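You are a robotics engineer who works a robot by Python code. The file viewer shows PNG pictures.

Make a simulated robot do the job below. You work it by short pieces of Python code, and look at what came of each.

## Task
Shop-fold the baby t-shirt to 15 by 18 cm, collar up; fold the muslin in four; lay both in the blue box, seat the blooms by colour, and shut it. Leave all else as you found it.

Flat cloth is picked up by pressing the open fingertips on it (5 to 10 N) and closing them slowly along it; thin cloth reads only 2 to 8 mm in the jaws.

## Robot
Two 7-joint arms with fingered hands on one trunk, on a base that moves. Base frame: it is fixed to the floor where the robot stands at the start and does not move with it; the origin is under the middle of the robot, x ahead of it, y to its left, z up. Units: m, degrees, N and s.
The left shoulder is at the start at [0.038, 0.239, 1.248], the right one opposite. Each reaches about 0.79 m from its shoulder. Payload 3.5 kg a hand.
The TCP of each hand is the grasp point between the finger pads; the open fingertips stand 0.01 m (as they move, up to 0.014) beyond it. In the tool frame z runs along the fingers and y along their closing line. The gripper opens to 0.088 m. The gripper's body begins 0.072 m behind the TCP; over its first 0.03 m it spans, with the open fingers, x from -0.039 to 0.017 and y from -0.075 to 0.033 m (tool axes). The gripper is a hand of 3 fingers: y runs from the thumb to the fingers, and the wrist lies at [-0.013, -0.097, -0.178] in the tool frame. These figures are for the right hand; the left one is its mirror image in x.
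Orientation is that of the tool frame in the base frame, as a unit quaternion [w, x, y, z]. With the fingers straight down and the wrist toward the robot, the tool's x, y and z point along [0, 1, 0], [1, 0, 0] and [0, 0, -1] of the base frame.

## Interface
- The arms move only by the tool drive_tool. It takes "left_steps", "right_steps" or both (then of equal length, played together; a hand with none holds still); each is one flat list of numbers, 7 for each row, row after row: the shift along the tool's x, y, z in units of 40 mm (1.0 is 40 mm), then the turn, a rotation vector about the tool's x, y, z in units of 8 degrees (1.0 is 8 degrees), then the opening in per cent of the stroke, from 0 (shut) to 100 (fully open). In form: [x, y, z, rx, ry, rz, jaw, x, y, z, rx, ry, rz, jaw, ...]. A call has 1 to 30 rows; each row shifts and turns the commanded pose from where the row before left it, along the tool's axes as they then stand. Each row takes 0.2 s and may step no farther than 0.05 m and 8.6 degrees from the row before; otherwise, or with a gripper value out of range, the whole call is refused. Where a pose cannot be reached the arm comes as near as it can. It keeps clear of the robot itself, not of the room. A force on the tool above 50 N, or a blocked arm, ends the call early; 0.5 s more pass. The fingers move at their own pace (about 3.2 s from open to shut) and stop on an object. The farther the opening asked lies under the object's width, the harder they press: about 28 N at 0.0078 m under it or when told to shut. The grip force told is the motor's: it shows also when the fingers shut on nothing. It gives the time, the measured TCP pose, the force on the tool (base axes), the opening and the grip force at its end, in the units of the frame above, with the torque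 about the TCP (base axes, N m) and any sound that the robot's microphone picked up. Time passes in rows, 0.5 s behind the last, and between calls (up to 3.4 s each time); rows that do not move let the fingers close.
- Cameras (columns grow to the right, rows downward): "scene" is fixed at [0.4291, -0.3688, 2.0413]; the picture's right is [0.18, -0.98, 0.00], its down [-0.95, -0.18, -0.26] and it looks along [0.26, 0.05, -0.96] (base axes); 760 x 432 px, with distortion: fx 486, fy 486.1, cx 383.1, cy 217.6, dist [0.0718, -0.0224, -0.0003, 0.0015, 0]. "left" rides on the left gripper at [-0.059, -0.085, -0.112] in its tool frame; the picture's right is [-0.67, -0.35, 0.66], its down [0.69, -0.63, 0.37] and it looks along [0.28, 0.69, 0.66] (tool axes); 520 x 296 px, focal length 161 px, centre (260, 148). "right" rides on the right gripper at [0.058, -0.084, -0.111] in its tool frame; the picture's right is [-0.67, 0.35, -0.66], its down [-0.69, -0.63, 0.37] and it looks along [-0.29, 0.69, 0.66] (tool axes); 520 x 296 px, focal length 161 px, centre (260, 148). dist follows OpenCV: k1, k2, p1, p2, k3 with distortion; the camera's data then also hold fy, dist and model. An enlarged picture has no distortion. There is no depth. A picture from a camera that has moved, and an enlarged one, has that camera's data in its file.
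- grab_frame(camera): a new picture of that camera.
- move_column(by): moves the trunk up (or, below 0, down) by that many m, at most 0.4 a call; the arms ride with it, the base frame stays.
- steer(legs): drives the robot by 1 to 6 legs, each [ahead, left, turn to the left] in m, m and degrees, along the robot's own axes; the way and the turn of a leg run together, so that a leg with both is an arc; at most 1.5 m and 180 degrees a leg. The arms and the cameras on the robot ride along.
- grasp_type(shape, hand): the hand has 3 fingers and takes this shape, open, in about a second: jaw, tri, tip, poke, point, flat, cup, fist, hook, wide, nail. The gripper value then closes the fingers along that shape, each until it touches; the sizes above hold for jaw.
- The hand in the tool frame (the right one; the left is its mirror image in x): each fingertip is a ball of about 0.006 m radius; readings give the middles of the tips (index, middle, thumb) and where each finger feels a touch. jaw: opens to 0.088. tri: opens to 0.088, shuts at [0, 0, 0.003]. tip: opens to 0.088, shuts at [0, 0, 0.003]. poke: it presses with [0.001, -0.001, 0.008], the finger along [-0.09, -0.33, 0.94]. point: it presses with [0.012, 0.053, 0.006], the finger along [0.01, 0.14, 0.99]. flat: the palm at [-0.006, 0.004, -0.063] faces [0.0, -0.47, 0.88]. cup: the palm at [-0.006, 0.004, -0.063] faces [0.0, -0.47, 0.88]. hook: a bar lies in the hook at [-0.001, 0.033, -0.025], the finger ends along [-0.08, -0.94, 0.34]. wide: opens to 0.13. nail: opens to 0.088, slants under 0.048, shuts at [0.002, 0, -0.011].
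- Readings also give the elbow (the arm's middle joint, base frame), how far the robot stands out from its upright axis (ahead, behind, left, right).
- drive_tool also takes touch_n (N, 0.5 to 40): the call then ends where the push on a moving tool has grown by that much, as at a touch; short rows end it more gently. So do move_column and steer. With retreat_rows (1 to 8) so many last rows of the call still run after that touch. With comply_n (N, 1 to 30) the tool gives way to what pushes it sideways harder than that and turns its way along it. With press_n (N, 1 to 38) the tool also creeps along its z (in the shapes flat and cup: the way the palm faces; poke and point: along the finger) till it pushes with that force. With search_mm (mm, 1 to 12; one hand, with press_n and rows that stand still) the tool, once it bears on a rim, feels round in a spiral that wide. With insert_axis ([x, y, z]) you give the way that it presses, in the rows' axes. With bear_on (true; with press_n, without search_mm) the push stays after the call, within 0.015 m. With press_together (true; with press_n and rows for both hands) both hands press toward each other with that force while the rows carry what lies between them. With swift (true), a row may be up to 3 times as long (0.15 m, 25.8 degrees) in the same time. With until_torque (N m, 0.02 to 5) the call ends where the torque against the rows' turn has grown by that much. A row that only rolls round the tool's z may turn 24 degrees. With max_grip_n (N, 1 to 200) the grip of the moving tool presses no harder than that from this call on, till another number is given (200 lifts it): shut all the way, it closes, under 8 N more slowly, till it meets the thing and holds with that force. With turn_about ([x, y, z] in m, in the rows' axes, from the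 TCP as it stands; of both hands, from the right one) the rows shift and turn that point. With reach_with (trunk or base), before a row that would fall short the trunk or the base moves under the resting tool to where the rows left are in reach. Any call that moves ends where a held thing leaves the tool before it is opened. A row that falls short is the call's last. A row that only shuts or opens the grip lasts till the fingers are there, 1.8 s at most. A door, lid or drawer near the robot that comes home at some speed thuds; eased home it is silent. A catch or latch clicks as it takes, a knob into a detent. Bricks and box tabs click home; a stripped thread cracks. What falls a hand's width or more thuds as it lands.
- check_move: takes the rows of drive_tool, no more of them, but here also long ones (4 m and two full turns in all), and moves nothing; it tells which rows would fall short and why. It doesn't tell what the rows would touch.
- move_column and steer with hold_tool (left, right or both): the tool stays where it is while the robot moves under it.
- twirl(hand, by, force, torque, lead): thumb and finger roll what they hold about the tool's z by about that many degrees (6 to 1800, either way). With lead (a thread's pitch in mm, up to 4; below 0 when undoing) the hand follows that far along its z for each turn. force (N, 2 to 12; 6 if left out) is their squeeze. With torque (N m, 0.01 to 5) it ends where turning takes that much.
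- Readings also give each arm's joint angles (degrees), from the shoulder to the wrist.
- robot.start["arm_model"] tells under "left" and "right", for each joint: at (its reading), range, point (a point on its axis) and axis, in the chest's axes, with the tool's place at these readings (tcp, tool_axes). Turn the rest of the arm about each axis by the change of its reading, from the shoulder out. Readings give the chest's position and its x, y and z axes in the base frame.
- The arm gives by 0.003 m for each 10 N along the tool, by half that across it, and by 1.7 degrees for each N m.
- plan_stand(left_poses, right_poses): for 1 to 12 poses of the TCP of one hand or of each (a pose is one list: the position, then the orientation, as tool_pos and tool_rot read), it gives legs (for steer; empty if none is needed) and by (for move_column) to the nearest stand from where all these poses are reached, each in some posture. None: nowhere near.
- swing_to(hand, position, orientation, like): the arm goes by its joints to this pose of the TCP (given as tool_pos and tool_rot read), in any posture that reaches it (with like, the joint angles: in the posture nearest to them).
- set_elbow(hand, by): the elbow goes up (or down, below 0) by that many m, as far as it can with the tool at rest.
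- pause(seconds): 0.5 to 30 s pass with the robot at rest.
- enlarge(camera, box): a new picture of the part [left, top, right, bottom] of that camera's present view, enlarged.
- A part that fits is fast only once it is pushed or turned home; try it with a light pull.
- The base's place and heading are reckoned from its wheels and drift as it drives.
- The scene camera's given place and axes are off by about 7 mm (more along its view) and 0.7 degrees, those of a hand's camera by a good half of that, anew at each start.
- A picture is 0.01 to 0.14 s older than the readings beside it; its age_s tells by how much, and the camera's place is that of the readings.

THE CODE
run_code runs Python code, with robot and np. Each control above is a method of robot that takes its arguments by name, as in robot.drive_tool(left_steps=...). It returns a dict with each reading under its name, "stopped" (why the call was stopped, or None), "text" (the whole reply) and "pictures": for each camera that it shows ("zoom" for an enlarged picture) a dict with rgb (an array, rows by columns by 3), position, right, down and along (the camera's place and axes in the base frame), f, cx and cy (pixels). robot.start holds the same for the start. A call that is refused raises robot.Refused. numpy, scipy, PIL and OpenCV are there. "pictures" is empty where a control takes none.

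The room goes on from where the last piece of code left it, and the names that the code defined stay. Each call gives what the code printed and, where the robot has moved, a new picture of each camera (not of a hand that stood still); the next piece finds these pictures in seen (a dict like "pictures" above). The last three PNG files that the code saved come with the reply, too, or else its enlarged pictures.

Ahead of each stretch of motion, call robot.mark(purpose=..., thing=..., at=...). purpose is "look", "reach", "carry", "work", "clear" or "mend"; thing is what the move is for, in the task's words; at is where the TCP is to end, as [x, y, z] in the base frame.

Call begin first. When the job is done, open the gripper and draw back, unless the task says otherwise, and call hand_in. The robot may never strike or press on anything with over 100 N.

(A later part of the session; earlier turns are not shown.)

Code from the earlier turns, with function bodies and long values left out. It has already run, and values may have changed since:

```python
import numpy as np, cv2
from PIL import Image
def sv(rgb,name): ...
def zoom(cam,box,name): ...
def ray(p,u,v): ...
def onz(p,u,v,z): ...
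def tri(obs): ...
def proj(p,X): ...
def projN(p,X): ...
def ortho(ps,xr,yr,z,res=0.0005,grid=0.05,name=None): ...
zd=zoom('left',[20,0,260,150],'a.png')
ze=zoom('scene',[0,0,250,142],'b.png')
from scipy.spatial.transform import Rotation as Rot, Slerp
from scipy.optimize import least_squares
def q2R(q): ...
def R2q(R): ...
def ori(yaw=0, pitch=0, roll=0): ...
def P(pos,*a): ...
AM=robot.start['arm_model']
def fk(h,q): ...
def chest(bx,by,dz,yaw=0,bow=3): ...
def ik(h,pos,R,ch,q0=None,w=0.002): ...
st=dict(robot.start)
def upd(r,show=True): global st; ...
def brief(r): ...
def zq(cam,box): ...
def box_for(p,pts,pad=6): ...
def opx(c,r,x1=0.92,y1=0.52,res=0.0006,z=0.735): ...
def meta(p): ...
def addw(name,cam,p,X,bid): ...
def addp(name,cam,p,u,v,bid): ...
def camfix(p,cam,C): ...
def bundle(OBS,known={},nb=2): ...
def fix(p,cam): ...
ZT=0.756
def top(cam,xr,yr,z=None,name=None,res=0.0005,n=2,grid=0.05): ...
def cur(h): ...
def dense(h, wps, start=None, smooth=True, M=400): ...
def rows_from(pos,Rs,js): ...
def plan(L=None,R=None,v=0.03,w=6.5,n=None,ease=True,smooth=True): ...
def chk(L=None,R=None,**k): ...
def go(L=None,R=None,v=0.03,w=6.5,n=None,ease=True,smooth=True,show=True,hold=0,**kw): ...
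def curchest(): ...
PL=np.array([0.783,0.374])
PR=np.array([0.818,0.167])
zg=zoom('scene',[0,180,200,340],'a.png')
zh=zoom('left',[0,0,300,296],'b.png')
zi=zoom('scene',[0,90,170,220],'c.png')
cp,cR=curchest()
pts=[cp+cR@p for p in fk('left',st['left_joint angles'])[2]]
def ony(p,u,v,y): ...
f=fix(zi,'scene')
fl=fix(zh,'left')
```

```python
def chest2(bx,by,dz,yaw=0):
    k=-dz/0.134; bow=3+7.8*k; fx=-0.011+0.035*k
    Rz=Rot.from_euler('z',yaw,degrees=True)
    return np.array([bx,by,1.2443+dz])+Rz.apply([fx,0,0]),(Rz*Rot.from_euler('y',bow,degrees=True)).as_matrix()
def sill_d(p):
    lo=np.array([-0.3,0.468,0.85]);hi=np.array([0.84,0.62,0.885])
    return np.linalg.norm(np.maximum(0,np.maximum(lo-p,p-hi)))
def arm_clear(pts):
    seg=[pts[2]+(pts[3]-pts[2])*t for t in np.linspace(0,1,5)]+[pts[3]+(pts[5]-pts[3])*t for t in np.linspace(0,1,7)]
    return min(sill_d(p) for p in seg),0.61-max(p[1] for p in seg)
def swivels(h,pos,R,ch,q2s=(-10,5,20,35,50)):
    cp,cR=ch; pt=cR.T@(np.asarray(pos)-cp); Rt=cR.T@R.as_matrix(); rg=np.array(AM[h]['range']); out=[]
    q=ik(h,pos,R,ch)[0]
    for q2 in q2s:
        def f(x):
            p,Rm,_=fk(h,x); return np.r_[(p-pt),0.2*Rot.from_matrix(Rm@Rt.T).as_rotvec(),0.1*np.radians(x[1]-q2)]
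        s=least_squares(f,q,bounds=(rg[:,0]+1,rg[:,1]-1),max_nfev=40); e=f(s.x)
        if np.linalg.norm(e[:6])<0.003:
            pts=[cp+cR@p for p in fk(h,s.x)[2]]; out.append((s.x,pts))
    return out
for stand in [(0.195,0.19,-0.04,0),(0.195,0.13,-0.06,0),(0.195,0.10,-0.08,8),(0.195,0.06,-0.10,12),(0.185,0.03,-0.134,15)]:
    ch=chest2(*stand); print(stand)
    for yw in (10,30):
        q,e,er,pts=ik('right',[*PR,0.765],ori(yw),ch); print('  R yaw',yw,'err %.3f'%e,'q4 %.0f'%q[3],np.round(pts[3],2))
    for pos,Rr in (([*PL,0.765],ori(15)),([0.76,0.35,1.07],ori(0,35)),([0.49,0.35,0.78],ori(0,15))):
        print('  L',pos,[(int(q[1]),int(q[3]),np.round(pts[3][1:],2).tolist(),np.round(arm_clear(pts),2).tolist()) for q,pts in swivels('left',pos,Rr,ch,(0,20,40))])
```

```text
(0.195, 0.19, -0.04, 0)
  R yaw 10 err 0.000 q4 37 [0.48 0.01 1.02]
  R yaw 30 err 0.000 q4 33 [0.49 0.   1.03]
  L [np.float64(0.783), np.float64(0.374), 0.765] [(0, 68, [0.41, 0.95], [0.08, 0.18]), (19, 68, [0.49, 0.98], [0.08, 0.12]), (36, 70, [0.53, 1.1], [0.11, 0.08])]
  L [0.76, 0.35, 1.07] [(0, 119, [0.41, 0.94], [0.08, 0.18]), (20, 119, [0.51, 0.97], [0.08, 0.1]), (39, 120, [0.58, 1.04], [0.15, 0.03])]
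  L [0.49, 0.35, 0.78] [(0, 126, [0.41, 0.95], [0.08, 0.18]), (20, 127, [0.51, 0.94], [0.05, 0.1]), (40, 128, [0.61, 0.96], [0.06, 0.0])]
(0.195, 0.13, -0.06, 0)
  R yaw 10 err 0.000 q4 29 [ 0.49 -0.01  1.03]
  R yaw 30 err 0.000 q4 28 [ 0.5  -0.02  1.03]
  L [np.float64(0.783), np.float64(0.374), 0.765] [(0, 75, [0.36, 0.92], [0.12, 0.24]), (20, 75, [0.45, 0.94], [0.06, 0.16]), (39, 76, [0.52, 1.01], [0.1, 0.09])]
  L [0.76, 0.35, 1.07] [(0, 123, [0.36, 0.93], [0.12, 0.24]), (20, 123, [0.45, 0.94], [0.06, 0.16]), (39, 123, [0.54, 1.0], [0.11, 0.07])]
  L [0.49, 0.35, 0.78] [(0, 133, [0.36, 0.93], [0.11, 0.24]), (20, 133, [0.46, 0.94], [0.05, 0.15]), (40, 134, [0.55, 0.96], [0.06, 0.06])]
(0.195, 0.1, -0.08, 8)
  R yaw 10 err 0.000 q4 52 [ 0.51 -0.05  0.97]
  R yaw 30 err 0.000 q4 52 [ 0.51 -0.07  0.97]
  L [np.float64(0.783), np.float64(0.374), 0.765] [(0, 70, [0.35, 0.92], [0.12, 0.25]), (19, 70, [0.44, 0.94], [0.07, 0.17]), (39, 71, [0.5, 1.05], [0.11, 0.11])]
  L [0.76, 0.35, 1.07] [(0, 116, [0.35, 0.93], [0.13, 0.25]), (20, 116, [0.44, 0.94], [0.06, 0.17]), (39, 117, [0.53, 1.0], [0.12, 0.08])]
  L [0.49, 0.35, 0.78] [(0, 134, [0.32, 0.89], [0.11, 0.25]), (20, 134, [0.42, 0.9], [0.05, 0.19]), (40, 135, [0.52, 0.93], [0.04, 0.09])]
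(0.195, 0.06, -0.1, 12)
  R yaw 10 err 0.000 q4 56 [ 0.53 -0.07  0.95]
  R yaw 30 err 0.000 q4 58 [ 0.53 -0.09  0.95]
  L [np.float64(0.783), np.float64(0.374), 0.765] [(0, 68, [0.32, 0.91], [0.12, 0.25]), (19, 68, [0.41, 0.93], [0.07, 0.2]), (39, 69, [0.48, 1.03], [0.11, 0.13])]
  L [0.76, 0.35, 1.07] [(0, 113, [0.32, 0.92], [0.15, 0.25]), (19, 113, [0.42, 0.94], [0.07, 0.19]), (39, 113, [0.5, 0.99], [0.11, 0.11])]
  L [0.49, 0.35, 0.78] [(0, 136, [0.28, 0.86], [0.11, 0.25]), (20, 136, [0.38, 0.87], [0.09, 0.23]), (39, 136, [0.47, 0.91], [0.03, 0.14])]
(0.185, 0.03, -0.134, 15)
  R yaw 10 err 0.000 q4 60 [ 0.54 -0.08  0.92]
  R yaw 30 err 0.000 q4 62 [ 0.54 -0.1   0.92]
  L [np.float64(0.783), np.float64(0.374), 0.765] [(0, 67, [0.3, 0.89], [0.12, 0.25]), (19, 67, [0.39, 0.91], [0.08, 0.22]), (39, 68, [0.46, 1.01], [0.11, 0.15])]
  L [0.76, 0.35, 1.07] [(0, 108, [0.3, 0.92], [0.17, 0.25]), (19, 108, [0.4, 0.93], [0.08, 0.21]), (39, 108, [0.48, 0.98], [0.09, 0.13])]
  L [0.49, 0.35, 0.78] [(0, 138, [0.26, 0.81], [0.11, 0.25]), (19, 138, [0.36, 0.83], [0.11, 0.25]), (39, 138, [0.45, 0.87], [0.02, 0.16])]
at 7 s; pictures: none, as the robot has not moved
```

```python
for stand in [(0.20,0.08,-0.04,14),(0.20,0.05,-0.06,15),(0.20,0.10,-0.03,12),(0.205,0.12,-0.02,10),(0.20,0.02,-0.08,18)]:
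    ch=chest2(*stand); print(stand)
    o=[]
    for h,pos,Rr in(('right',[*PR,0.765],ori(15)),('left',[*PL,0.765],ori(10)),('right',[0.57,0.43,0.765],ori(75)),('left',[0.80,0.36,0.765],ori(0)),('right',[0.80,0.23,0.765],ori(30)),('right',[0.49,0.14,0.775],ori(0,15)),('left',[0.49,0.35,0.775],ori(0,15))):
        q,e,er,pts=ik(h,pos,Rr,ch); o.append('%.3f/%d'%(e,q[3]))
    print('  ',o)
    for pos,Rr in (([*PL,0.765],ori(10)),([0.76,0.35,1.07],ori(0,35)),([0.49,0.35,0.78],ori(0,15))):
        print('  L',[(int(q[1]),np.round(pts[3][1:],2).tolist(),np.round(arm_clear(pts),2).tolist()) for q,pts in swivels('left',pos,Rr,ch,(0,15,25,40))])
```

```text
(0.2, 0.08, -0.04, 14)
   ['0.000/46', '0.000/47', '0.004/22', '0.000/36', '0.000/33', '0.000/107', '0.000/122']
  L [(0, [0.35, 0.99], [0.11, 0.24]), (14, [0.41, 1.01], [0.11, 0.2]), (24, [0.44, 1.06], [0.11, 0.17])]
  L [(0, [0.35, 0.96], [0.14, 0.25]), (15, [0.42, 0.98], [0.1, 0.19]), (24, [0.46, 1.0], [0.11, 0.15]), (39, [0.52, 1.05], [0.17, 0.09])]
  L [(0, [0.29, 0.92], [0.11, 0.25]), (15, [0.37, 0.92], [0.11, 0.24]), (25, [0.42, 0.93], [0.07, 0.19]), (40, [0.49, 0.96], [0.07, 0.12])]
(0.2, 0.05, -0.06, 15)
   ['0.000/48', '0.000/52', '0.011/23', '0.000/42', '0.000/34', '0.000/106', '0.000/125']
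  L [(0, [0.32, 0.97], [0.11, 0.24]), (15, [0.38, 0.98], [0.11, 0.23]), (24, [0.42, 1.02], [0.11, 0.19])]
  L [(0, [0.32, 0.95], [0.16, 0.25]), (15, [0.39, 0.96], [0.11, 0.22]), (24, [0.44, 0.98], [0.1, 0.17]), (39, [0.5, 1.03], [0.15, 0.11])]
  L [(0, [0.27, 0.9], [0.11, 0.25]), (15, [0.34, 0.9], [0.11, 0.25]), (25, [0.39, 0.92], [0.09, 0.22]), (39, [0.46, 0.95], [0.06, 0.15])]
(0.2, 0.1, -0.03, 12)
   ['0.000/42', '0.000/48', '0.003/23', '0.000/37', '0.000/29', '0.000/108', '0.000/121']
  L [(0, [0.36, 0.99], [0.11, 0.24]), (14, [0.42, 1.01], [0.11, 0.19]), (24, [0.45, 1.07], [0.11, 0.16])]
  L [(0, [0.36, 0.97], [0.13, 0.25]), (15, [0.43, 0.98], [0.1, 0.18]), (24, [0.48, 1.0], [0.12, 0.13]), (39, [0.54, 1.06], [0.17, 0.07])]
  L [(0, [0.31, 0.93], [0.11, 0.25]), (15, [0.39, 0.94], [0.1, 0.22]), (25, [0.44, 0.95], [0.07, 0.17]), (40, [0.51, 0.97], [0.07, 0.1])]
(0.205, 0.12, -0.02, 10)
   ['0.000/40', '0.000/51', '0.001/26', '0.000/41', '0.000/27', '0.000/108', '0.000/121']
  L [(0, [0.37, 0.99], [0.11, 0.24]), (14, [0.43, 1.02], [0.11, 0.18]), (24, [0.47, 1.06], [0.11, 0.14])]
  L [(0, [0.37, 0.97], [0.13, 0.24]), (15, [0.45, 0.98], [0.1, 0.16]), (24, [0.49, 1.01], [0.12, 0.12]), (39, [0.55, 1.06], [0.18, 0.06])]
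  L [(0, [0.33, 0.95], [0.11, 0.25]), (15, [0.41, 0.95], [0.09, 0.2]), (25, [0.46, 0.96], [0.07, 0.15]), (40, [0.53, 0.98], [0.07, 0.08])]
(0.2, 0.02, -0.08, 18)
   ['0.000/53', '0.000/50', '0.013/21', '0.000/40', '0.000/40', '0.000/106', '0.000/126']
  L [(0, [0.3, 0.96], [0.11, 0.24]), (14, [0.36, 0.97], [0.11, 0.24]), (24, [0.4, 1.01], [0.11, 0.21])]
  L [(0, [0.3, 0.95], [0.18, 0.25]), (15, [0.37, 0.96], [0.12, 0.24]), (24, [0.42, 0.97], [0.1, 0.19]), (39, [0.48, 1.02], [0.14, 0.13])]
  L [(0, [0.24, 0.87], [0.11, 0.25]), (15, [0.31, 0.88], [0.11, 0.25]), (25, [0.36, 0.89], [0.11, 0.25]), (39, [0.43, 0.93], [0.06, 0.18])]
at 7 s; pictures: none, as the robot has not moved
```

```python
JAW={'left':80.,'right':72.}
robot.mark(purpose='mend',thing='baby t-shirt',at=[0.68,0.30,0.98])
r=upd(robot.steer(legs=[[0.0,-0.08,0]]),show=False); print(r['stopped'],r['left_elbow'])
r=upd(robot.move_column(by=0.10),show=False); print(r['stopped'],r['left_elbow'])
r=upd(robot.steer(legs=[[0.0,0,11]]))
_=top('scene',(0.2,0.92),(-0.3,0.55),name='a.png',res=0.001,n=1)
```

```text
None [0.442, 0.325, 0.858]
None [0.445, 0.384, 0.998]
t 11.2 stopped: None
  left [0.6643, 0.3004, 0.9813] F [-0.2, -0.3, 0.5] gap 0.0725 grip 0.0 elb [0.389, 0.427, 0.998] q [42.6, 14.3, -22.2, 107.2, 63.8, -137.7, 90.6]
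  right [0.6505, -0.0429, 0.9407] F [1.9, -0.1, -1.4] gap 0.0688 grip 0.0 elb [0.434, -0.326, 1.06] q [25.6, 56.7, -28.5, 129.8, 65.7, -101.0, 84.1]
   left_fingertips : [[-0.005, 0.0425, 0.0036], [0.0087, 0.0424, 0.0028], [0.0001, -0.0431, 0.0034]]
   right_fingertips : [[0.0053, 0.0394, 0.0024], [-0.0087, 0.0397, 0.0039], [0.0002, -0.0415, 0.0035]]
   trunk travel left (down, up) : [-0.289, 0.165]
   robot x, y, heading : [0.1909, 0.1051, 10.7]
   chest position : [0.1864, 0.1075, 1.2138]
   stops so far : 1
at 11 s; pictures: scene, right, left, a.png
```

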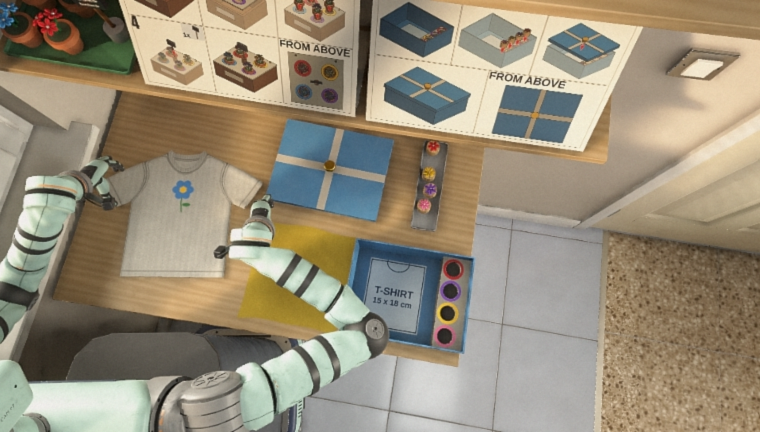

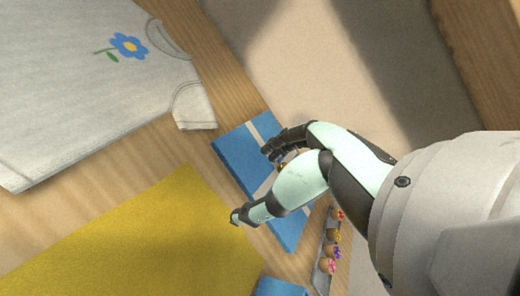

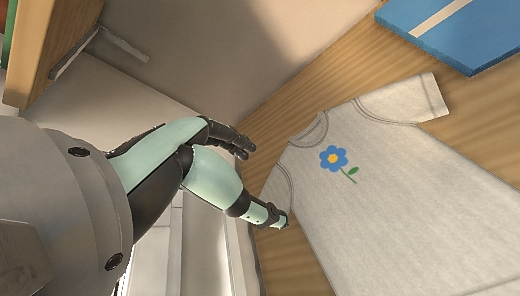

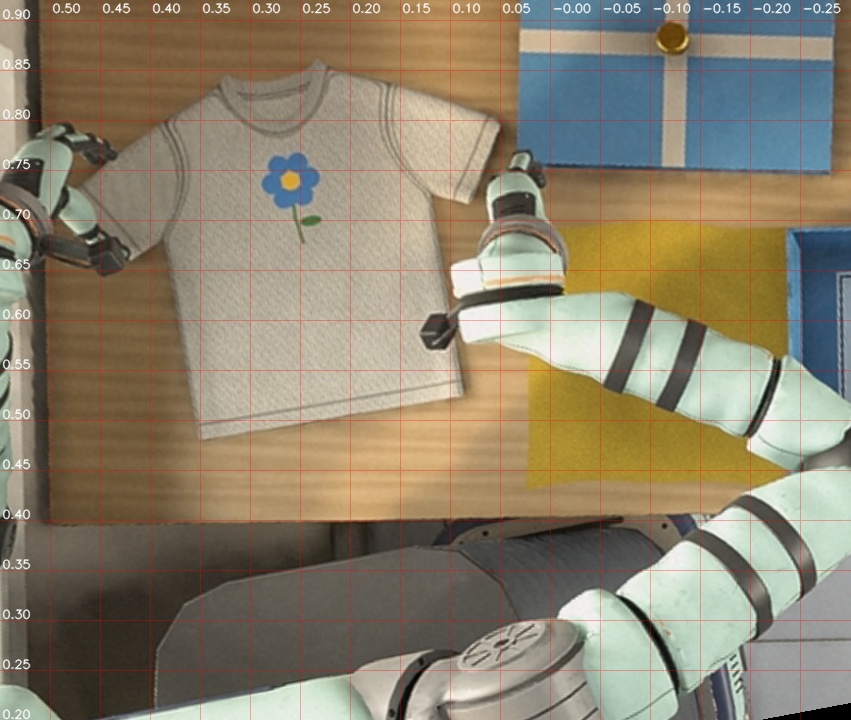

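```python
def clr():
    cp,cR=curchest(); pts=[cp+cR@p for p in fk('left',st['left_joint angles'])[2]]; print('  left arm clearance sill/window',np.round(arm_clear(pts),3))
L=[([0.755,0.36,0.84],ori(10),50),([*PL,0.785],ori(10),45)]; Rw=[([0.785,0.125,0.835],ori(12),50),([*PR,0.785],ori(12),45)]
r=chk(L=L+[([*PL,0.76],)],R=Rw+[([*PR,0.76],)])
if 'every row' in r['text']:
    robot.mark(purpose='reach',thing='baby t-shirt',at=[*PL,0.768])
    r=go(L=L,R=Rw,v=0.03); clr()
    _=top('left',(0.70,0.90),(0.25,0.50),name='a.png',res=0.0003,n=1)
    _=top('right',(0.72,0.92),(0.03,0.28),name='b.png',res=0.0003,n=1)
```

```text
14 rows; every row is in reach
left fingertips at the last pose, as now bent (base frame): [[0.824, 0.377, 0.758], [0.822, 0.391, 0.758], [0.74, 0.367, 0.758]]
right fingertips at the last pose, as now bent (base frame): [[0.856, 0.181, 0.759], [0.858, 0.167, 0.759], [0.777, 0.159, 0.759]]
t 14.9 stopped: None
  left [0.7827, 0.3747, 0.7863] F [0.1, 0.6, -0.9] gap 0.0403 grip 0.1 elb [0.408, 0.437, 1.021] q [48.1, 17.9, -35.5, 54.1, 34.6, -60.3, 52.2]
  right [0.8167, 0.168, 0.7867] F [2.9, 1.3, -0.4] gap 0.04 grip 0.1 elb [0.524, -0.059, 1.043] q [56.5, 10.8, -49.1, 46.1, 35.4, -59.6, 65.2]
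   left_fingertips : [[-0.0052, 0.0256, 0.004], [0.0082, 0.0256, 0.0026], [0.0001, -0.026, 0.0012]]
   right_fingertips : [[0.0053, 0.027, 0.0024], [-0.0091, 0.0257, 0.0028], [-0.0001, -0.0276, 0.0022]]
   left joints allow a turn about the tool's z of : [50.0, -50.0]
   right joints allow a turn about the tool's z of : [30.0, -30.0]
   trunk travel left (down, up) : [-0.289, 0.165]
   robot x, y, heading : [0.1909, 0.1052, 10.7]
   chest position : [0.1875, 0.1099, 1.2138]
   stops so far : 1
  left arm clearance sill/window [0.124 0.172]
at 15 s; pictures: scene, right, left, a.png, b.png
```

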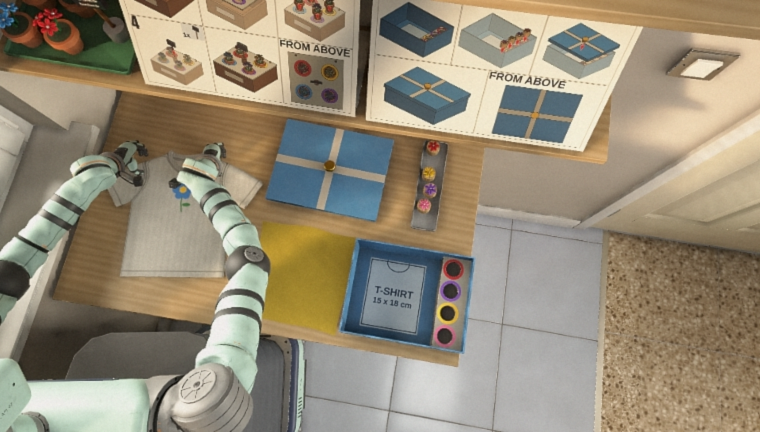

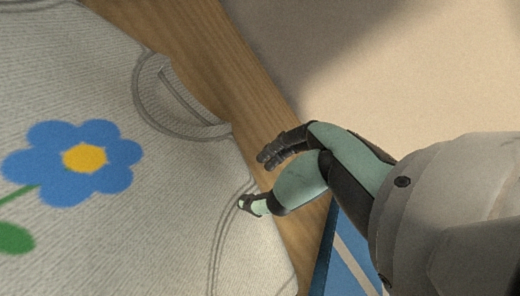

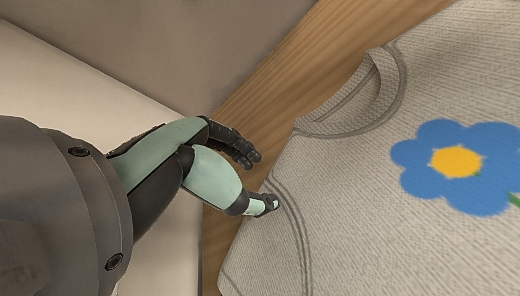

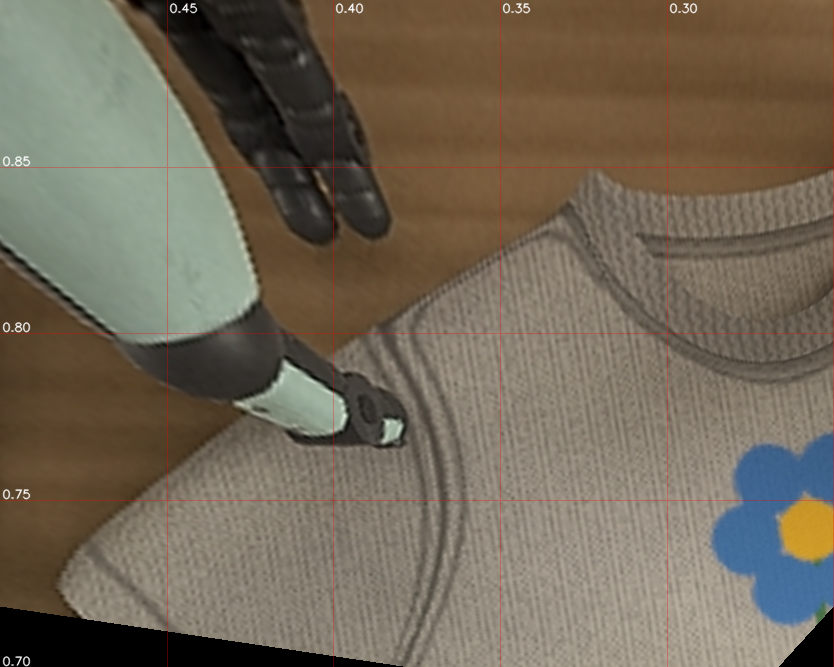

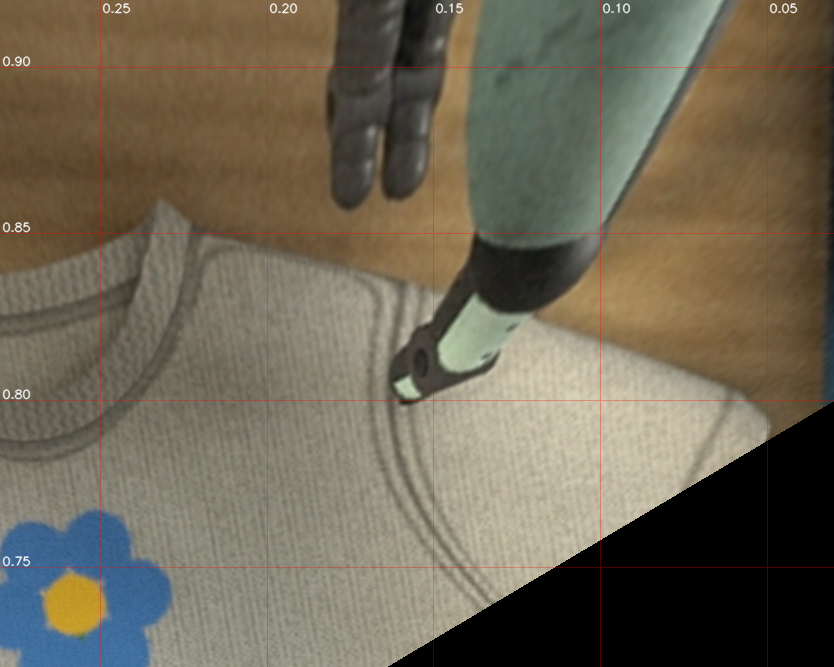

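```python
def still(hs,n,jaw=None,**kw):
    a={}
    for h in hs:
        js=np.linspace(JAW[h],JAW[h] if jaw is None else jaw,n+1)[1:]
        a[h+'_steps']=[float(x) for j in js for x in [0,0,0,0,0,0,j]]
    show=kw.pop('show',True)
    r=upd(robot.drive_tool(**a,**kw),show=show)
    for h in hs: JAW[h]=a[h+'_steps'][-1]
    return r
r=go(L=[([0.779,0.3735,0.775],ori(10))],R=[([0.813,0.167,0.775],ori(12))],n=2,hold=8,press_n=7)
if not r['stopped']:
    r=still(['left','right'],12,jaw=0,press_n=7)
    _=zoom('left',[180,100,360,260],'a.png'); _=zoom('right',[160,100,340,260],'b.png')
```

```text
t 17.4 stopped: None
  left [0.779, 0.3734, 0.7701] F [0.5, 1.2, 6.8] gap 0.0403 grip 0.0 elb [0.408, 0.431, 1.018] q [48.0, 16.8, -36.2, 50.7, 33.2, -56.9, 51.3]
  right [0.8134, 0.1672, 0.771] F [4.1, 1.7, 6.7] gap 0.0406 grip 0.0 elb [0.52, -0.053, 1.04] q [56.2, 9.4, -50.0, 42.5, 33.5, -55.8, 64.6]
   left_mean force : [0.19, 0.78, 6.35]
   left_fingertips : [[-0.0052, 0.0256, 0.004], [0.0082, 0.0256, 0.0026], [0.0001, -0.026, 0.0012]]
   right_mean force : [3.94, 1.5, 6.41]
   right_fingertips : [[0.0053, 0.027, 0.0024], [-0.0091, 0.0257, 0.0028], [-0.0001, -0.0276, 0.0022]]
   left joints allow a turn about the tool's z of : [40.0, -40.0]
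   right joints allow a turn about the tool's z of : [30.0, -30.0]
   trunk travel left (down, up) : [-0.289, 0.165]
   robot x, y, heading : [0.1909, 0.1052, 10.7]
   chest position : [0.186, 0.1095, 1.2138]
   stops so far : 1
t 22.9 stopped: None
  left [0.7788, 0.3736, 0.7687] F [-0.1, -0.5, 8.3] gap 0.0072 grip 28.1 elb [0.408, 0.43, 1.018] q [48.1, 16.6, -36.2, 50.0, 33.1, -55.9, 50.8]
  right [0.8129, 0.1669, 0.7695] F [2.4, -0.1, 7.6] gap 0.0055 grip 28.8 elb [0.519, -0.053, 1.039] q [56.0, 9.3, -50.0, 42.0, 32.9, -54.9, 64.6]
   left_mean force : [0.15, -0.37, 6.62]
   left_fingertips : [[-0.0047, 0.009, 0.0032], [0.0101, 0.0081, 0.0019], [-0.0006, -0.0037, -0.0007]]
   left_touch : [[-0.0078, 0.0099, 0.0095], None, None]
   right_mean force : [2.04, 2.22, 6.39]
   right_fingertips : [[0.0061, 0.0079, 0.0036], [-0.0084, 0.008, 0.001], [-0.0012, -0.0017, -0.0006]]
   right_touch : [[0.0071, 0.0082, 0.0091], None, None]
   left joints allow a turn about the tool's z of : [40.0, -40.0]
   right joints allow a turn about the tool's z of : [20.0, -30.0]
   trunk travel left (down, up) : [-0.289, 0.165]
   robot x, y, heading : [0.1909, 0.1052, 10.7]
   chest position : [0.1846, 0.1097, 1.2139]
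   stops so far : 1
(296, 520, 3)
(296, 520, 3)
at 23 s; pictures: scene, right, left, a.png, b.png
```

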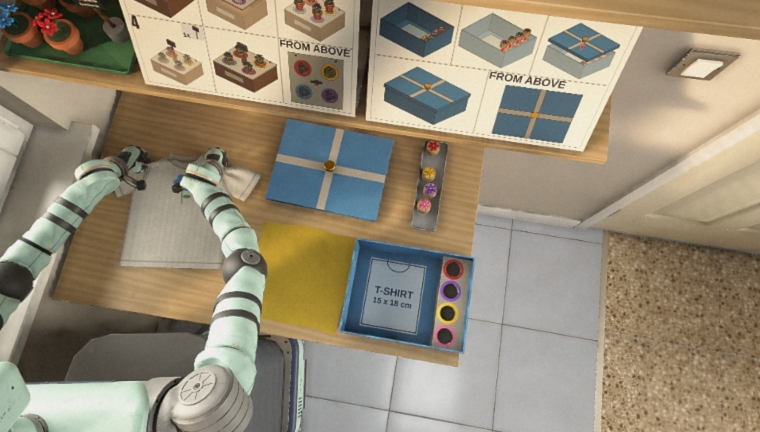

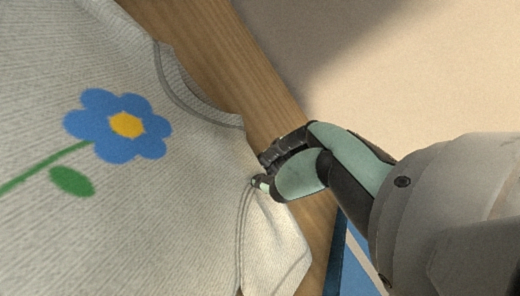

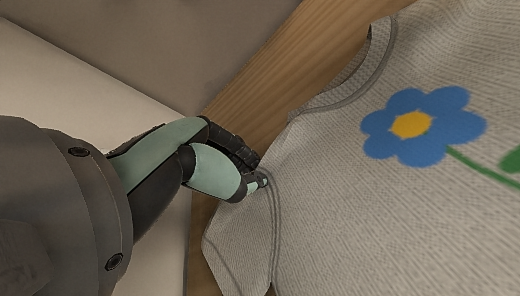

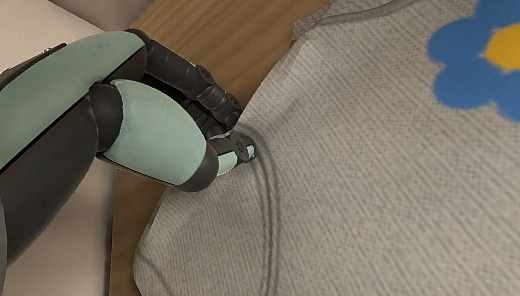

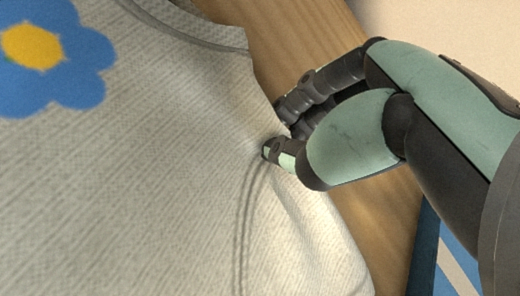

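```python
ZT=0.759
print('card corner',tri([(fix(ze,'scene'),436,255),(fix(zd,'left'),279,155)]))
fz=fix(zd,'left'); fe=fix(ze,'scene')
# shelf front face: lower edge seen from the left hand camera at the start, upper edge from the scene camera
for x in (0.80,0.81,0.82,0.83):
    o,d=ray(fz,300,152); lo=o+d*(x-o[0])/d[0]; o,d=ray(fz,287,152); hi=o+d*(x-o[0])/d[0]; o,d=ray(fe,365,276); sc_=o+d*(x-o[0])/d[0]
    print(x,'lower',lo[2].round(3),'upper',hi[2].round(3),'scene lower-edge ray z',sc_[2].round(3))
ch=curchest()
for pos,Rr in (([0.79,0.365,0.92],ori(5,25)),([0.815,0.358,1.08],ori(0,50)),([0.72,0.358,1.0],ori(3,42)),([0.60,0.358,0.90],ori(8,30)),([0.49,0.358,0.778],ori(12,18))):
    print(pos,[(int(q[1]),int(q[3]),np.round(pts[3],2).tolist(),np.round(arm_clear(pts),2).tolist()) for q,pts in swivels('left',pos,Rr,ch,(0,15,25,40))])
Lup=[([0.785,0.368,0.90],ori(6,22)),([0.80,0.360,1.02],ori(2,43)),([0.815,0.358,1.08],ori(0,50))]
Rup=[([0.805,0.160,0.90],ori(8,22)),([0.805,0.151,1.02],ori(4,43)),([0.815,0.149,1.08],ori(2,50))]
_=chk(L=Lup,R=Rup)
```

```text
card corner (array([0.8362, 0.1867, 1.1744]), [0.001, 0.001])
0.8 lower 1.162 upper 1.171 scene lower-edge ray z 1.204
0.81 lower 1.161 upper 1.171 scene lower-edge ray z 1.182
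0.82 lower 1.16 upper 1.17 scene lower-edge ray z 1.159
0.83 lower 1.159 upper 1.169 scene lower-edge ray z 1.137
[0.79, 0.365, 0.92] [(0, 84, [0.35, 0.37, 0.96], [0.13, 0.24]), (15, 85, [0.36, 0.44, 0.98], [0.1, 0.17]), (24, 85, [0.37, 0.48, 1.0], [0.12, 0.13]), (39, 86, [0.4, 0.53, 1.08], [0.18, 0.08])]
[0.815, 0.358, 1.08] [(0, 95, [0.37, 0.37, 0.97], [0.13, 0.24]), (15, 95, [0.37, 0.44, 0.99], [0.11, 0.17]), (25, 95, [0.37, 0.48, 1.01], [0.13, 0.13]), (39, 96, [0.39, 0.54, 1.07], [0.19, 0.07])]
[0.72, 0.358, 1.0] [(0, 112, [0.28, 0.36, 0.93], [0.11, 0.25]), (15, 112, [0.28, 0.44, 0.94], [0.06, 0.17]), (25, 112, [0.29, 0.48, 0.96], [0.08, 0.13]), (39, 113, [0.31, 0.54, 1.01], [0.13, 0.07])]
[0.6, 0.358, 0.9] [(0, 124, [0.16, 0.34, 0.91], [0.13, 0.26]), (15, 124, [0.16, 0.42, 0.92], [0.06, 0.19]), (25, 124, [0.18, 0.47, 0.93], [0.05, 0.14]), (40, 125, [0.22, 0.54, 0.98], [0.09, 0.07])]
[0.49, 0.358, 0.778] [(0, 119, [0.06, 0.32, 0.93], [0.13, 0.27]), (15, 120, [0.06, 0.4, 0.93], [0.09, 0.21]), (25, 120, [0.08, 0.45, 0.94], [0.06, 0.16]), (40, 121, [0.13, 0.53, 0.97], [0.07, 0.08])]
13 rows; every row is in reach
left fingertips at the last pose, as now bent (base frame): [[0.824, 0.352, 1.081], [0.823, 0.366, 1.081], [0.814, 0.356, 1.073]]
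right fingertips at the last pose, as now bent (base frame): [[0.824, 0.155, 1.079], [0.825, 0.142, 1.08], [0.815, 0.148, 1.074]]
at 23 s; pictures: scene
```

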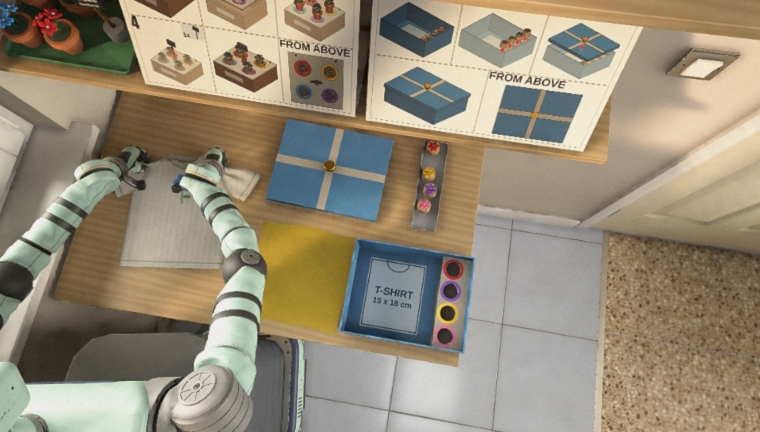

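```python
robot.mark(purpose='work',thing='baby t-shirt',at=[0.81,0.358,1.08])
Lup=[([0.782,0.369,0.86],ori(7,16)),([0.81,0.358,0.99],ori(0,50))]
Rup=[([0.806,0.161,0.86],ori(9,16)),([0.81,0.149,0.99],ori(2,50))]
r=go(L=Lup,R=Rup,v=0.02,w=5); clr()
if not r['stopped']:
    r=upd(robot.move_column(by=0.09)); clr()
```

```text
t 26.9 stopped: None
  left [0.8108, 0.3579, 0.9854] F [1.1, -1.0, 0.1] gap 0.0049 grip 28.2 elb [0.345, 0.474, 0.985] q [34.7, 23.8, -27.5, 88.8, -13.4, -34.4, 63.9]
  right [0.8113, 0.1491, 0.987] F [3.7, 0.9, 1.5] gap 0.004 grip 27.5 elb [0.493, -0.131, 1.001] q [43.0, 19.9, -47.6, 91.7, -16.7, -81.2, 100.6]
   left_fingertips : [[-0.0045, 0.0094, 0.003], [0.0091, 0.0084, 0.0024], [-0.0011, -0.0025, -0.0001]]
   right_fingertips : [[0.0048, 0.0065, 0.0037], [-0.007, 0.0077, 0.0026], [-0.0016, -0.0023, -0.0007]]
   left joints allow a turn about the tool's z of : [300.0, -50.0]
   right joints allow a turn about the tool's z of : [60.0, -120.0]
   trunk travel left (down, up) : [-0.289, 0.165]
   robot x, y, heading : [0.1909, 0.1052, 10.7]
   chest position : [0.1869, 0.1098, 1.2139]
   stops so far : 1
  left arm clearance sill/window [0.099 0.134]
t 28.6 stopped: None
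  left [0.811, 0.3578, 1.0745] F [2.7, -1.0, 1.4] gap 0.0049 grip 28.1 elb [0.332, 0.41, 1.059] q [30.1, 9.7, -12.5, 82.4, -2.6, -26.2, 31.2]
  right [0.8112, 0.1494, 1.0756] F [1.7, -0.1, 2.1] gap 0.004 grip 28.2 elb [0.39, -0.04, 1.047] q [26.9, -6.6, -16.9, 85.3, -44.4, -48.9, 67.2]
   left_fingertips : [[-0.0045, 0.0094, 0.003], [0.0091, 0.0084, 0.0024], [-0.0011, -0.0025, -0.0001]]
   right_fingertips : [[0.0048, 0.0065, 0.0037], [-0.007, 0.0077, 0.0026], [-0.0016, -0.0023, -0.0007]]
   trunk travel left (down, up) : [-0.379, 0.075]
   robot x, y, heading : [0.1909, 0.1052, 10.7]
   chest position : [0.1689, 0.1067, 1.3053]
   stops so far : 1
  left arm clearance sill/window [0.183 0.198]
at 29 s; pictures: scene, right, left
```

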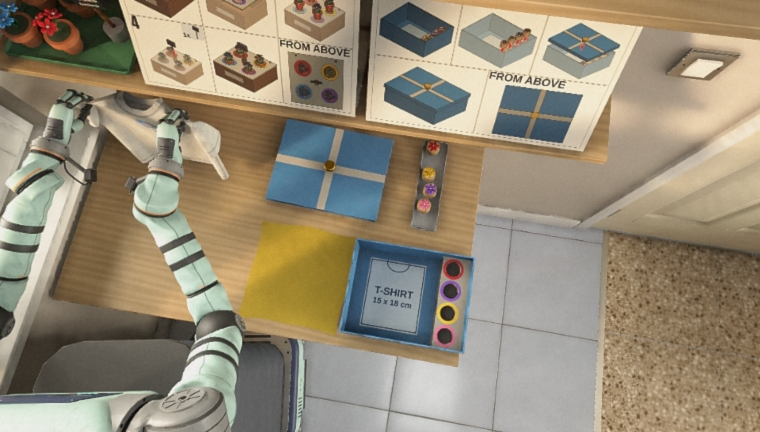

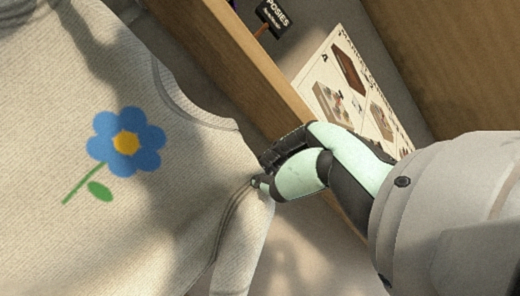

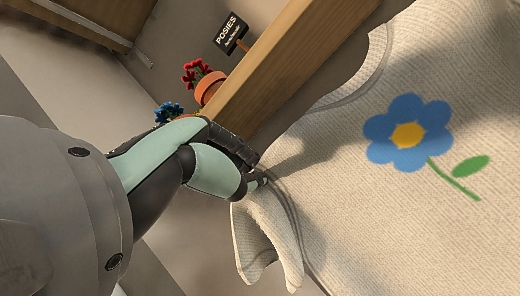

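```python
zz=zoom('scene',[50,70,260,200],'a.png')
for z in (0.76,0.8,0.9):
    print(z,[proj(fix(zz,'scene'),[x,y,z]).round() for x in (0.78,0.82,0.86) for y in (0.12,0.39)])
```

```text
(434, 760, 3)
0.76 [array([641., 382.]), array([330., 326.]), array([654., 337.]), array([344., 283.]), array([666., 293.]), array([358., 239.])]
0.8 [array([626., 366.]), array([306., 309.]), array([639., 320.]), array([321., 264.]), array([652., 275.]), array([336., 220.])]
0.9 [array([585., 321.]), array([240., 261.]), array([600., 272.]), array([257., 213.]), array([614., 224.]), array([274., 165.])]
at 30 s; pictures: a.png
```

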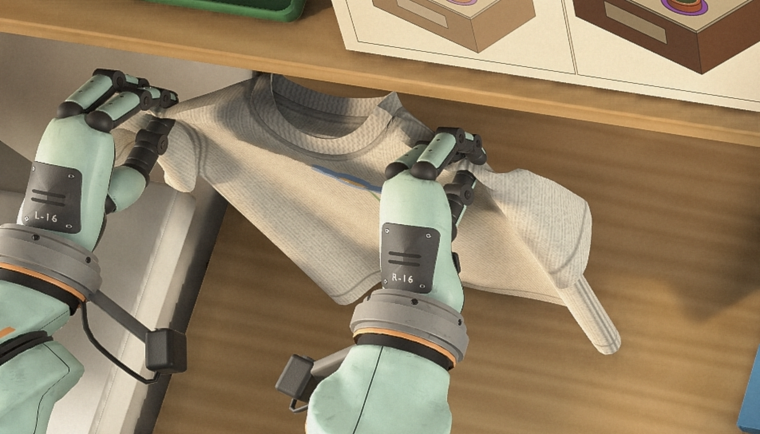

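```python
def laypath(y0,y1,yaws,pit,xe=0.495):
    xs=[0.775,0.70,0.62,0.55,xe]; zs=[1.055,0.995,0.922,0.848,0.782]
    return [([x,y,z],ori(yw,p)) for x,y,z,yw,p in zip(xs,np.linspace(y0,y1,5),zs,np.linspace(*yaws,5),pit)]
for pit in ([48,42,36,32,30],[47,40,32,25,20],[46,36,26,16,10]):
  for yw in (5,20):
    print(pit,yw); _=chk(L=laypath(0.358,0.360,(0,0),pit),R=laypath(0.149,0.150,(2,yw),pit),v=0.025)
ch=curchest()
for pos,Rr in (([0.62,0.358,0.92],ori(0,32)),([0.55,0.358,0.85],ori(0,25)),([0.495,0.358,0.782],ori(0,20))):
    print(pos,[(int(q[1]),int(q[3]),np.round(pts[3],2).tolist(),np.round(arm_clear(pts),2).tolist()) for q,pts in swivels('left',pos,Rr,ch,(0,15,25,40))])
```

```text
[48, 42, 36, 32, 30] 5
22 rows; every row is in reach
left fingertips at the last pose, as now bent (base frame): [[0.505, 0.354, 0.785], [0.503, 0.368, 0.784], [0.492, 0.358, 0.781]]
right fingertips at the last pose, as now bent (base frame): [[0.502, 0.157, 0.783], [0.504, 0.145, 0.784], [0.493, 0.15, 0.781]]
[48, 42, 36, 32, 30] 20
22 rows; every row is in reach
left fingertips at the last pose, as now bent (base frame): [[0.505, 0.354, 0.785], [0.503, 0.368, 0.784], [0.492, 0.358, 0.781]]
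right fingertips at the last pose, as now bent (base frame): [[0.501, 0.158, 0.783], [0.506, 0.147, 0.784], [0.493, 0.149, 0.781]]
[47, 40, 32, 25, 20] 5
22 rows; every row is in reach
left fingertips at the last pose, as now bent (base frame): [[0.505, 0.354, 0.783], [0.503, 0.368, 0.783], [0.492, 0.358, 0.782]]
right fingertips at the last pose, as now bent (base frame): [[0.503, 0.157, 0.782], [0.505, 0.145, 0.782], [0.493, 0.15, 0.781]]
[47, 40, 32, 25, 20] 20
22 rows; every row is in reach
left fingertips at the last pose, as now bent (base frame): [[0.505, 0.354, 0.783], [0.503, 0.368, 0.783], [0.492, 0.358, 0.782]]
right fingertips at the last pose, as now bent (base frame): [[0.501, 0.158, 0.782], [0.506, 0.147, 0.782], [0.493, 0.149, 0.782]]
[46, 36, 26, 16, 10] 5
22 rows; every row is in reach
left fingertips at the last pose, as now bent (base frame): [[0.505, 0.354, 0.782], [0.503, 0.368, 0.781], [0.492, 0.358, 0.782]]
right fingertips at the last pose, as now bent (base frame): [[0.502, 0.157, 0.781], [0.504, 0.145, 0.781], [0.493, 0.15, 0.782]]
[46, 36, 26, 16, 10] 20
22 rows; every row is in reach
left fingertips at the last pose, as now bent (base frame): [[0.505, 0.354, 0.782], [0.503, 0.368, 0.781], [0.492, 0.358, 0.782]]
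right fingertips at the last pose, as now bent (base frame): [[0.501, 0.158, 0.781], [0.506, 0.147, 0.781], [0.493, 0.149, 0.782]]
[0.62, 0.358, 0.92] [(0, 104, [0.16, 0.35, 1.0], [0.17, 0.24]), (15, 105, [0.16, 0.42, 1.01], [0.13, 0.19]), (25, 105, [0.17, 0.47, 1.03], [0.14, 0.14]), (40, 106, [0.22, 0.54, 1.07], [0.16, 0.07])]
[0.55, 0.358, 0.85] [(0, 103, [0.1, 0.33, 1.01], [0.13, 0.24]), (15, 103, [0.11, 0.41, 1.01], [0.13, 0.2]), (25, 104, [0.12, 0.46, 1.03], [0.12, 0.15]), (40, 104, [0.17, 0.53, 1.06], [0.12, 0.08])]
[0.495, 0.358, 0.782] [(0, 96, [0.08, 0.33, 1.02], [0.1, 0.24]), (15, 96, [0.08, 0.4, 1.02], [0.1, 0.21]), (25, 96, [0.09, 0.45, 1.03], [0.1, 0.16]), (40, 97, [0.15, 0.53, 1.06], [0.09, 0.08])]
at 30 s; pictures: scene
```

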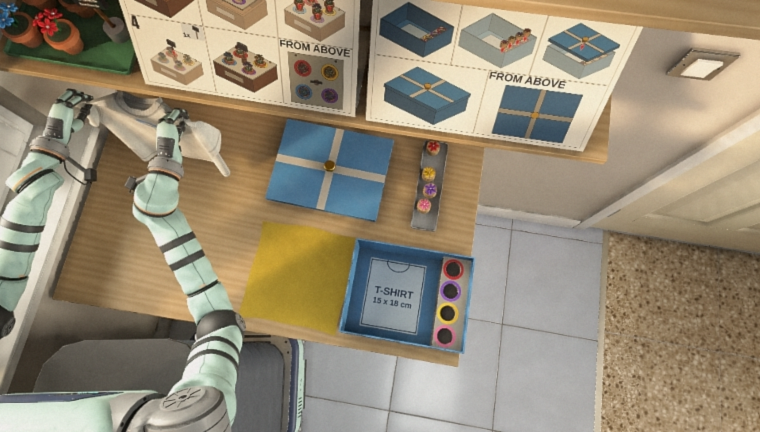

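```python
robot.mark(purpose='work',thing='baby t-shirt',at=[0.495,0.36,0.782])
pit=[47,41,35,29,25]
LL=laypath(0.358,0.361,(0,2),pit); RR=laypath(0.149,0.150,(2,8),pit)
r=go(L=LL[:3],R=RR[:3],v=0.022); clr()
zz=zoom('scene',[40,120,280,300],'a.png')
```

```text
t 33.5 stopped: None
  left [0.6196, 0.3585, 0.9231] F [2.1, -1.1, 0.5] gap 0.0049 grip 27.8 elb [0.153, 0.411, 1.01] q [-3.3, 13.6, -18.9, 105.2, -3.7, -31.1, 32.2]
  right [0.6197, 0.1499, 0.9225] F [3.7, 0.8, 0.8] gap 0.0022 grip 28.0 elb [0.3, -0.13, 1.007] q [6.1, 7.4, -48.4, 99.5, -36.4, -72.5, 91.4]
   left_fingertips : [[-0.0045, 0.0094, 0.003], [0.0091, 0.0084, 0.0024], [-0.0011, -0.0025, -0.0001]]
   right_fingertips : [[0.0055, 0.0072, 0.0021], [-0.007, 0.0077, 0.0026], [-0.0011, -0.0032, 0.0015]]
   left joints allow a turn about the tool's z of : [290.0, -20.0]
   right joints allow a turn about the tool's z of : [20.0, -140.0]
   trunk travel left (down, up) : [-0.379, 0.075]
   robot x, y, heading : [0.1909, 0.1052, 10.7]
   chest position : [0.1676, 0.1063, 1.3051]
   stops so far : 1
  left arm clearance sill/window [0.136 0.198]
(434, 760, 3)
at 34 s; pictures: scene, right, left, a.png
```

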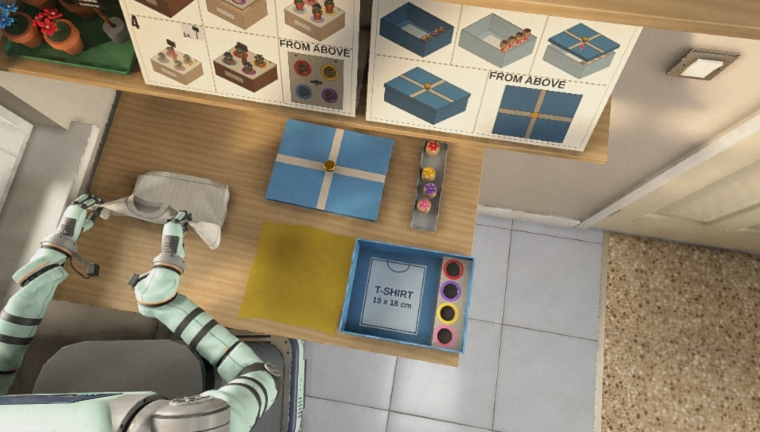

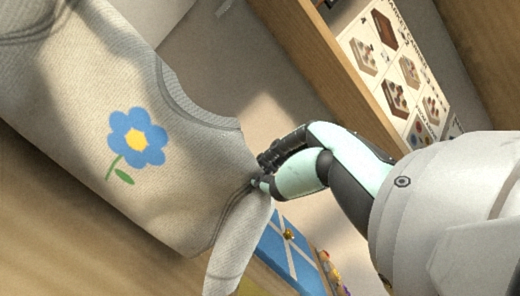

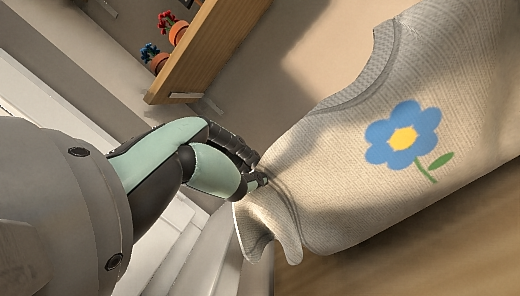

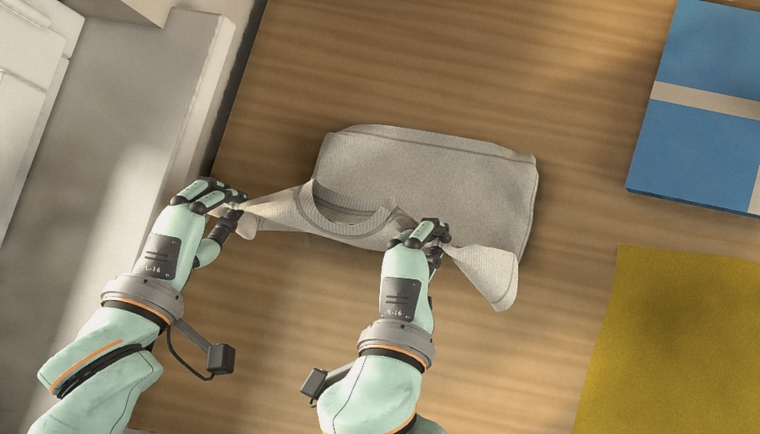

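```python
_=top('scene',(0.55,0.86),(0.04,0.46),name='a.png',res=0.0004)
_=zoom('left',[180,120,420,296],'b.png'); _=zoom('right',[100,120,340,296],'c.png')
```

```text
(296, 520, 3)
(296, 520, 3)
at 35 s; pictures: a.png, b.png, c.png
```

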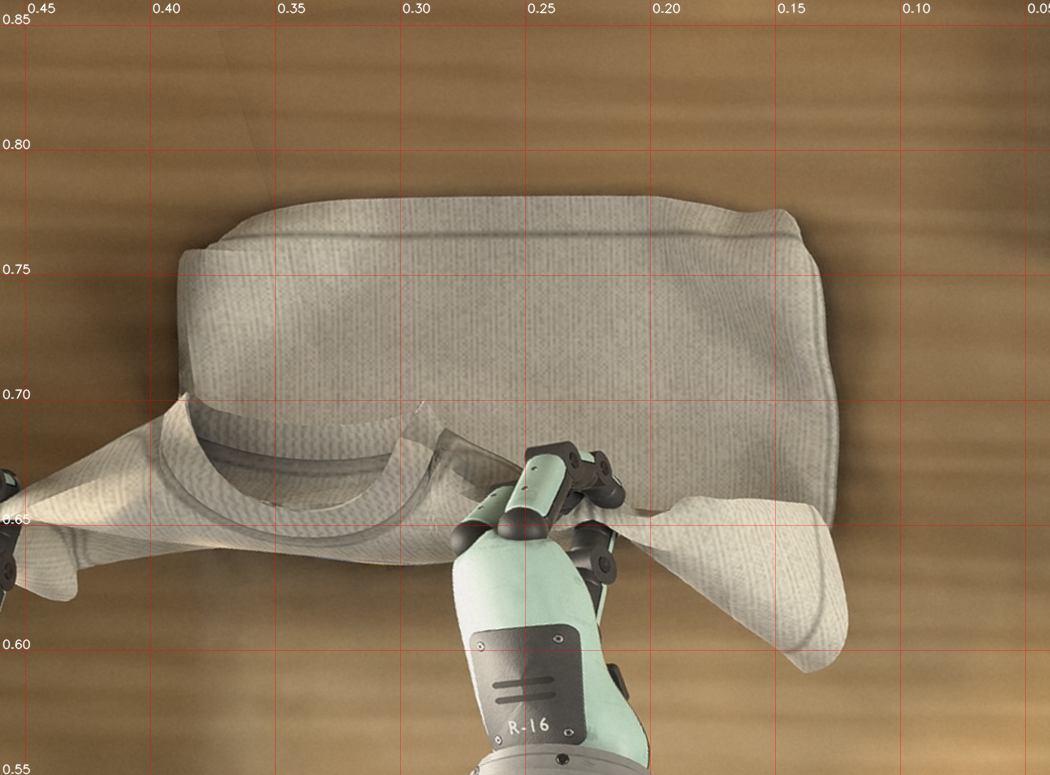

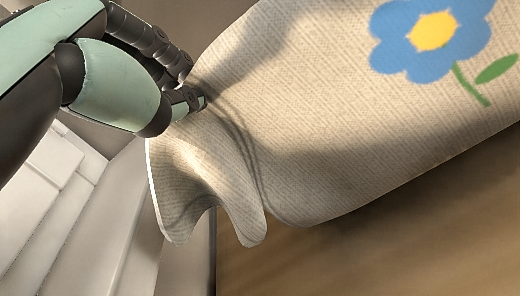

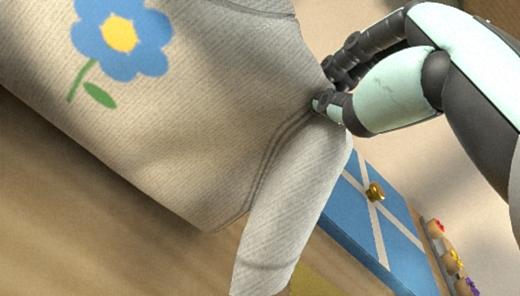

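```python
LL=[([0.545,0.360,0.875],ori(1,30)),([0.49,0.360,0.825],ori(2,26)),([0.468,0.360,0.782],ori(2,22))]
RR=[([0.545,0.151,0.875],ori(7,30)),([0.49,0.151,0.825],ori(9,26)),([0.468,0.151,0.782],ori(10,22))]
r=chk(L=LL,R=RR,v=0.02)
if 'every row' in r['text']:
    r=go(L=LL,R=RR,v=0.02); clr()
    _=top('scene',(0.38,0.86),(-0.02,0.54),name='a.png',res=0.0006)
```

```text
14 rows; every row is in reach
left fingertips at the last pose, as now bent (base frame): [[0.479, 0.355, 0.783], [0.477, 0.369, 0.782], [0.466, 0.359, 0.781]]
right fingertips at the last pose, as now bent (base frame): [[0.475, 0.159, 0.782], [0.478, 0.146, 0.782], [0.467, 0.15, 0.78]]
t 39.0 stopped: None
  left [0.4682, 0.3595, 0.7826] F [0.6, -0.4, 1.8] gap 0.0049 grip 28.4 elb [0.048, 0.385, 1.026] q [-22.9, 13.4, -19.9, 99.0, -11.8, -17.3, 28.8]
  right [0.4685, 0.1516, 0.7819] F [2.4, 2.0, 2.0] gap 0.0021 grip 28.0 elb [0.279, -0.158, 1.006] q [3.1, 12.7, -71.9, 87.9, -32.7, -80.7, 116.1]
   left_fingertips : [[-0.0045, 0.0094, 0.003], [0.0091, 0.0084, 0.0024], [-0.0011, -0.0025, -0.0001]]
   right_fingertips : [[0.0055, 0.0072, 0.0021], [-0.007, 0.0077, 0.0026], [-0.0011, -0.0032, 0.0015]]
   left joints allow a turn about the tool's z of : [150.0, -20.0]
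   right joints allow a turn about the tool's z of : [0.0, -150.0]
   trunk travel left (down, up) : [-0.379, 0.075]
   robot x, y, heading : [0.1909, 0.1052, 10.7]
   chest position : [0.1664, 0.106, 1.3048]
   stops so far : 1
  left arm clearance sill/window [0.104 0.224]
at 39 s; pictures: scene, right, left, a.png
```

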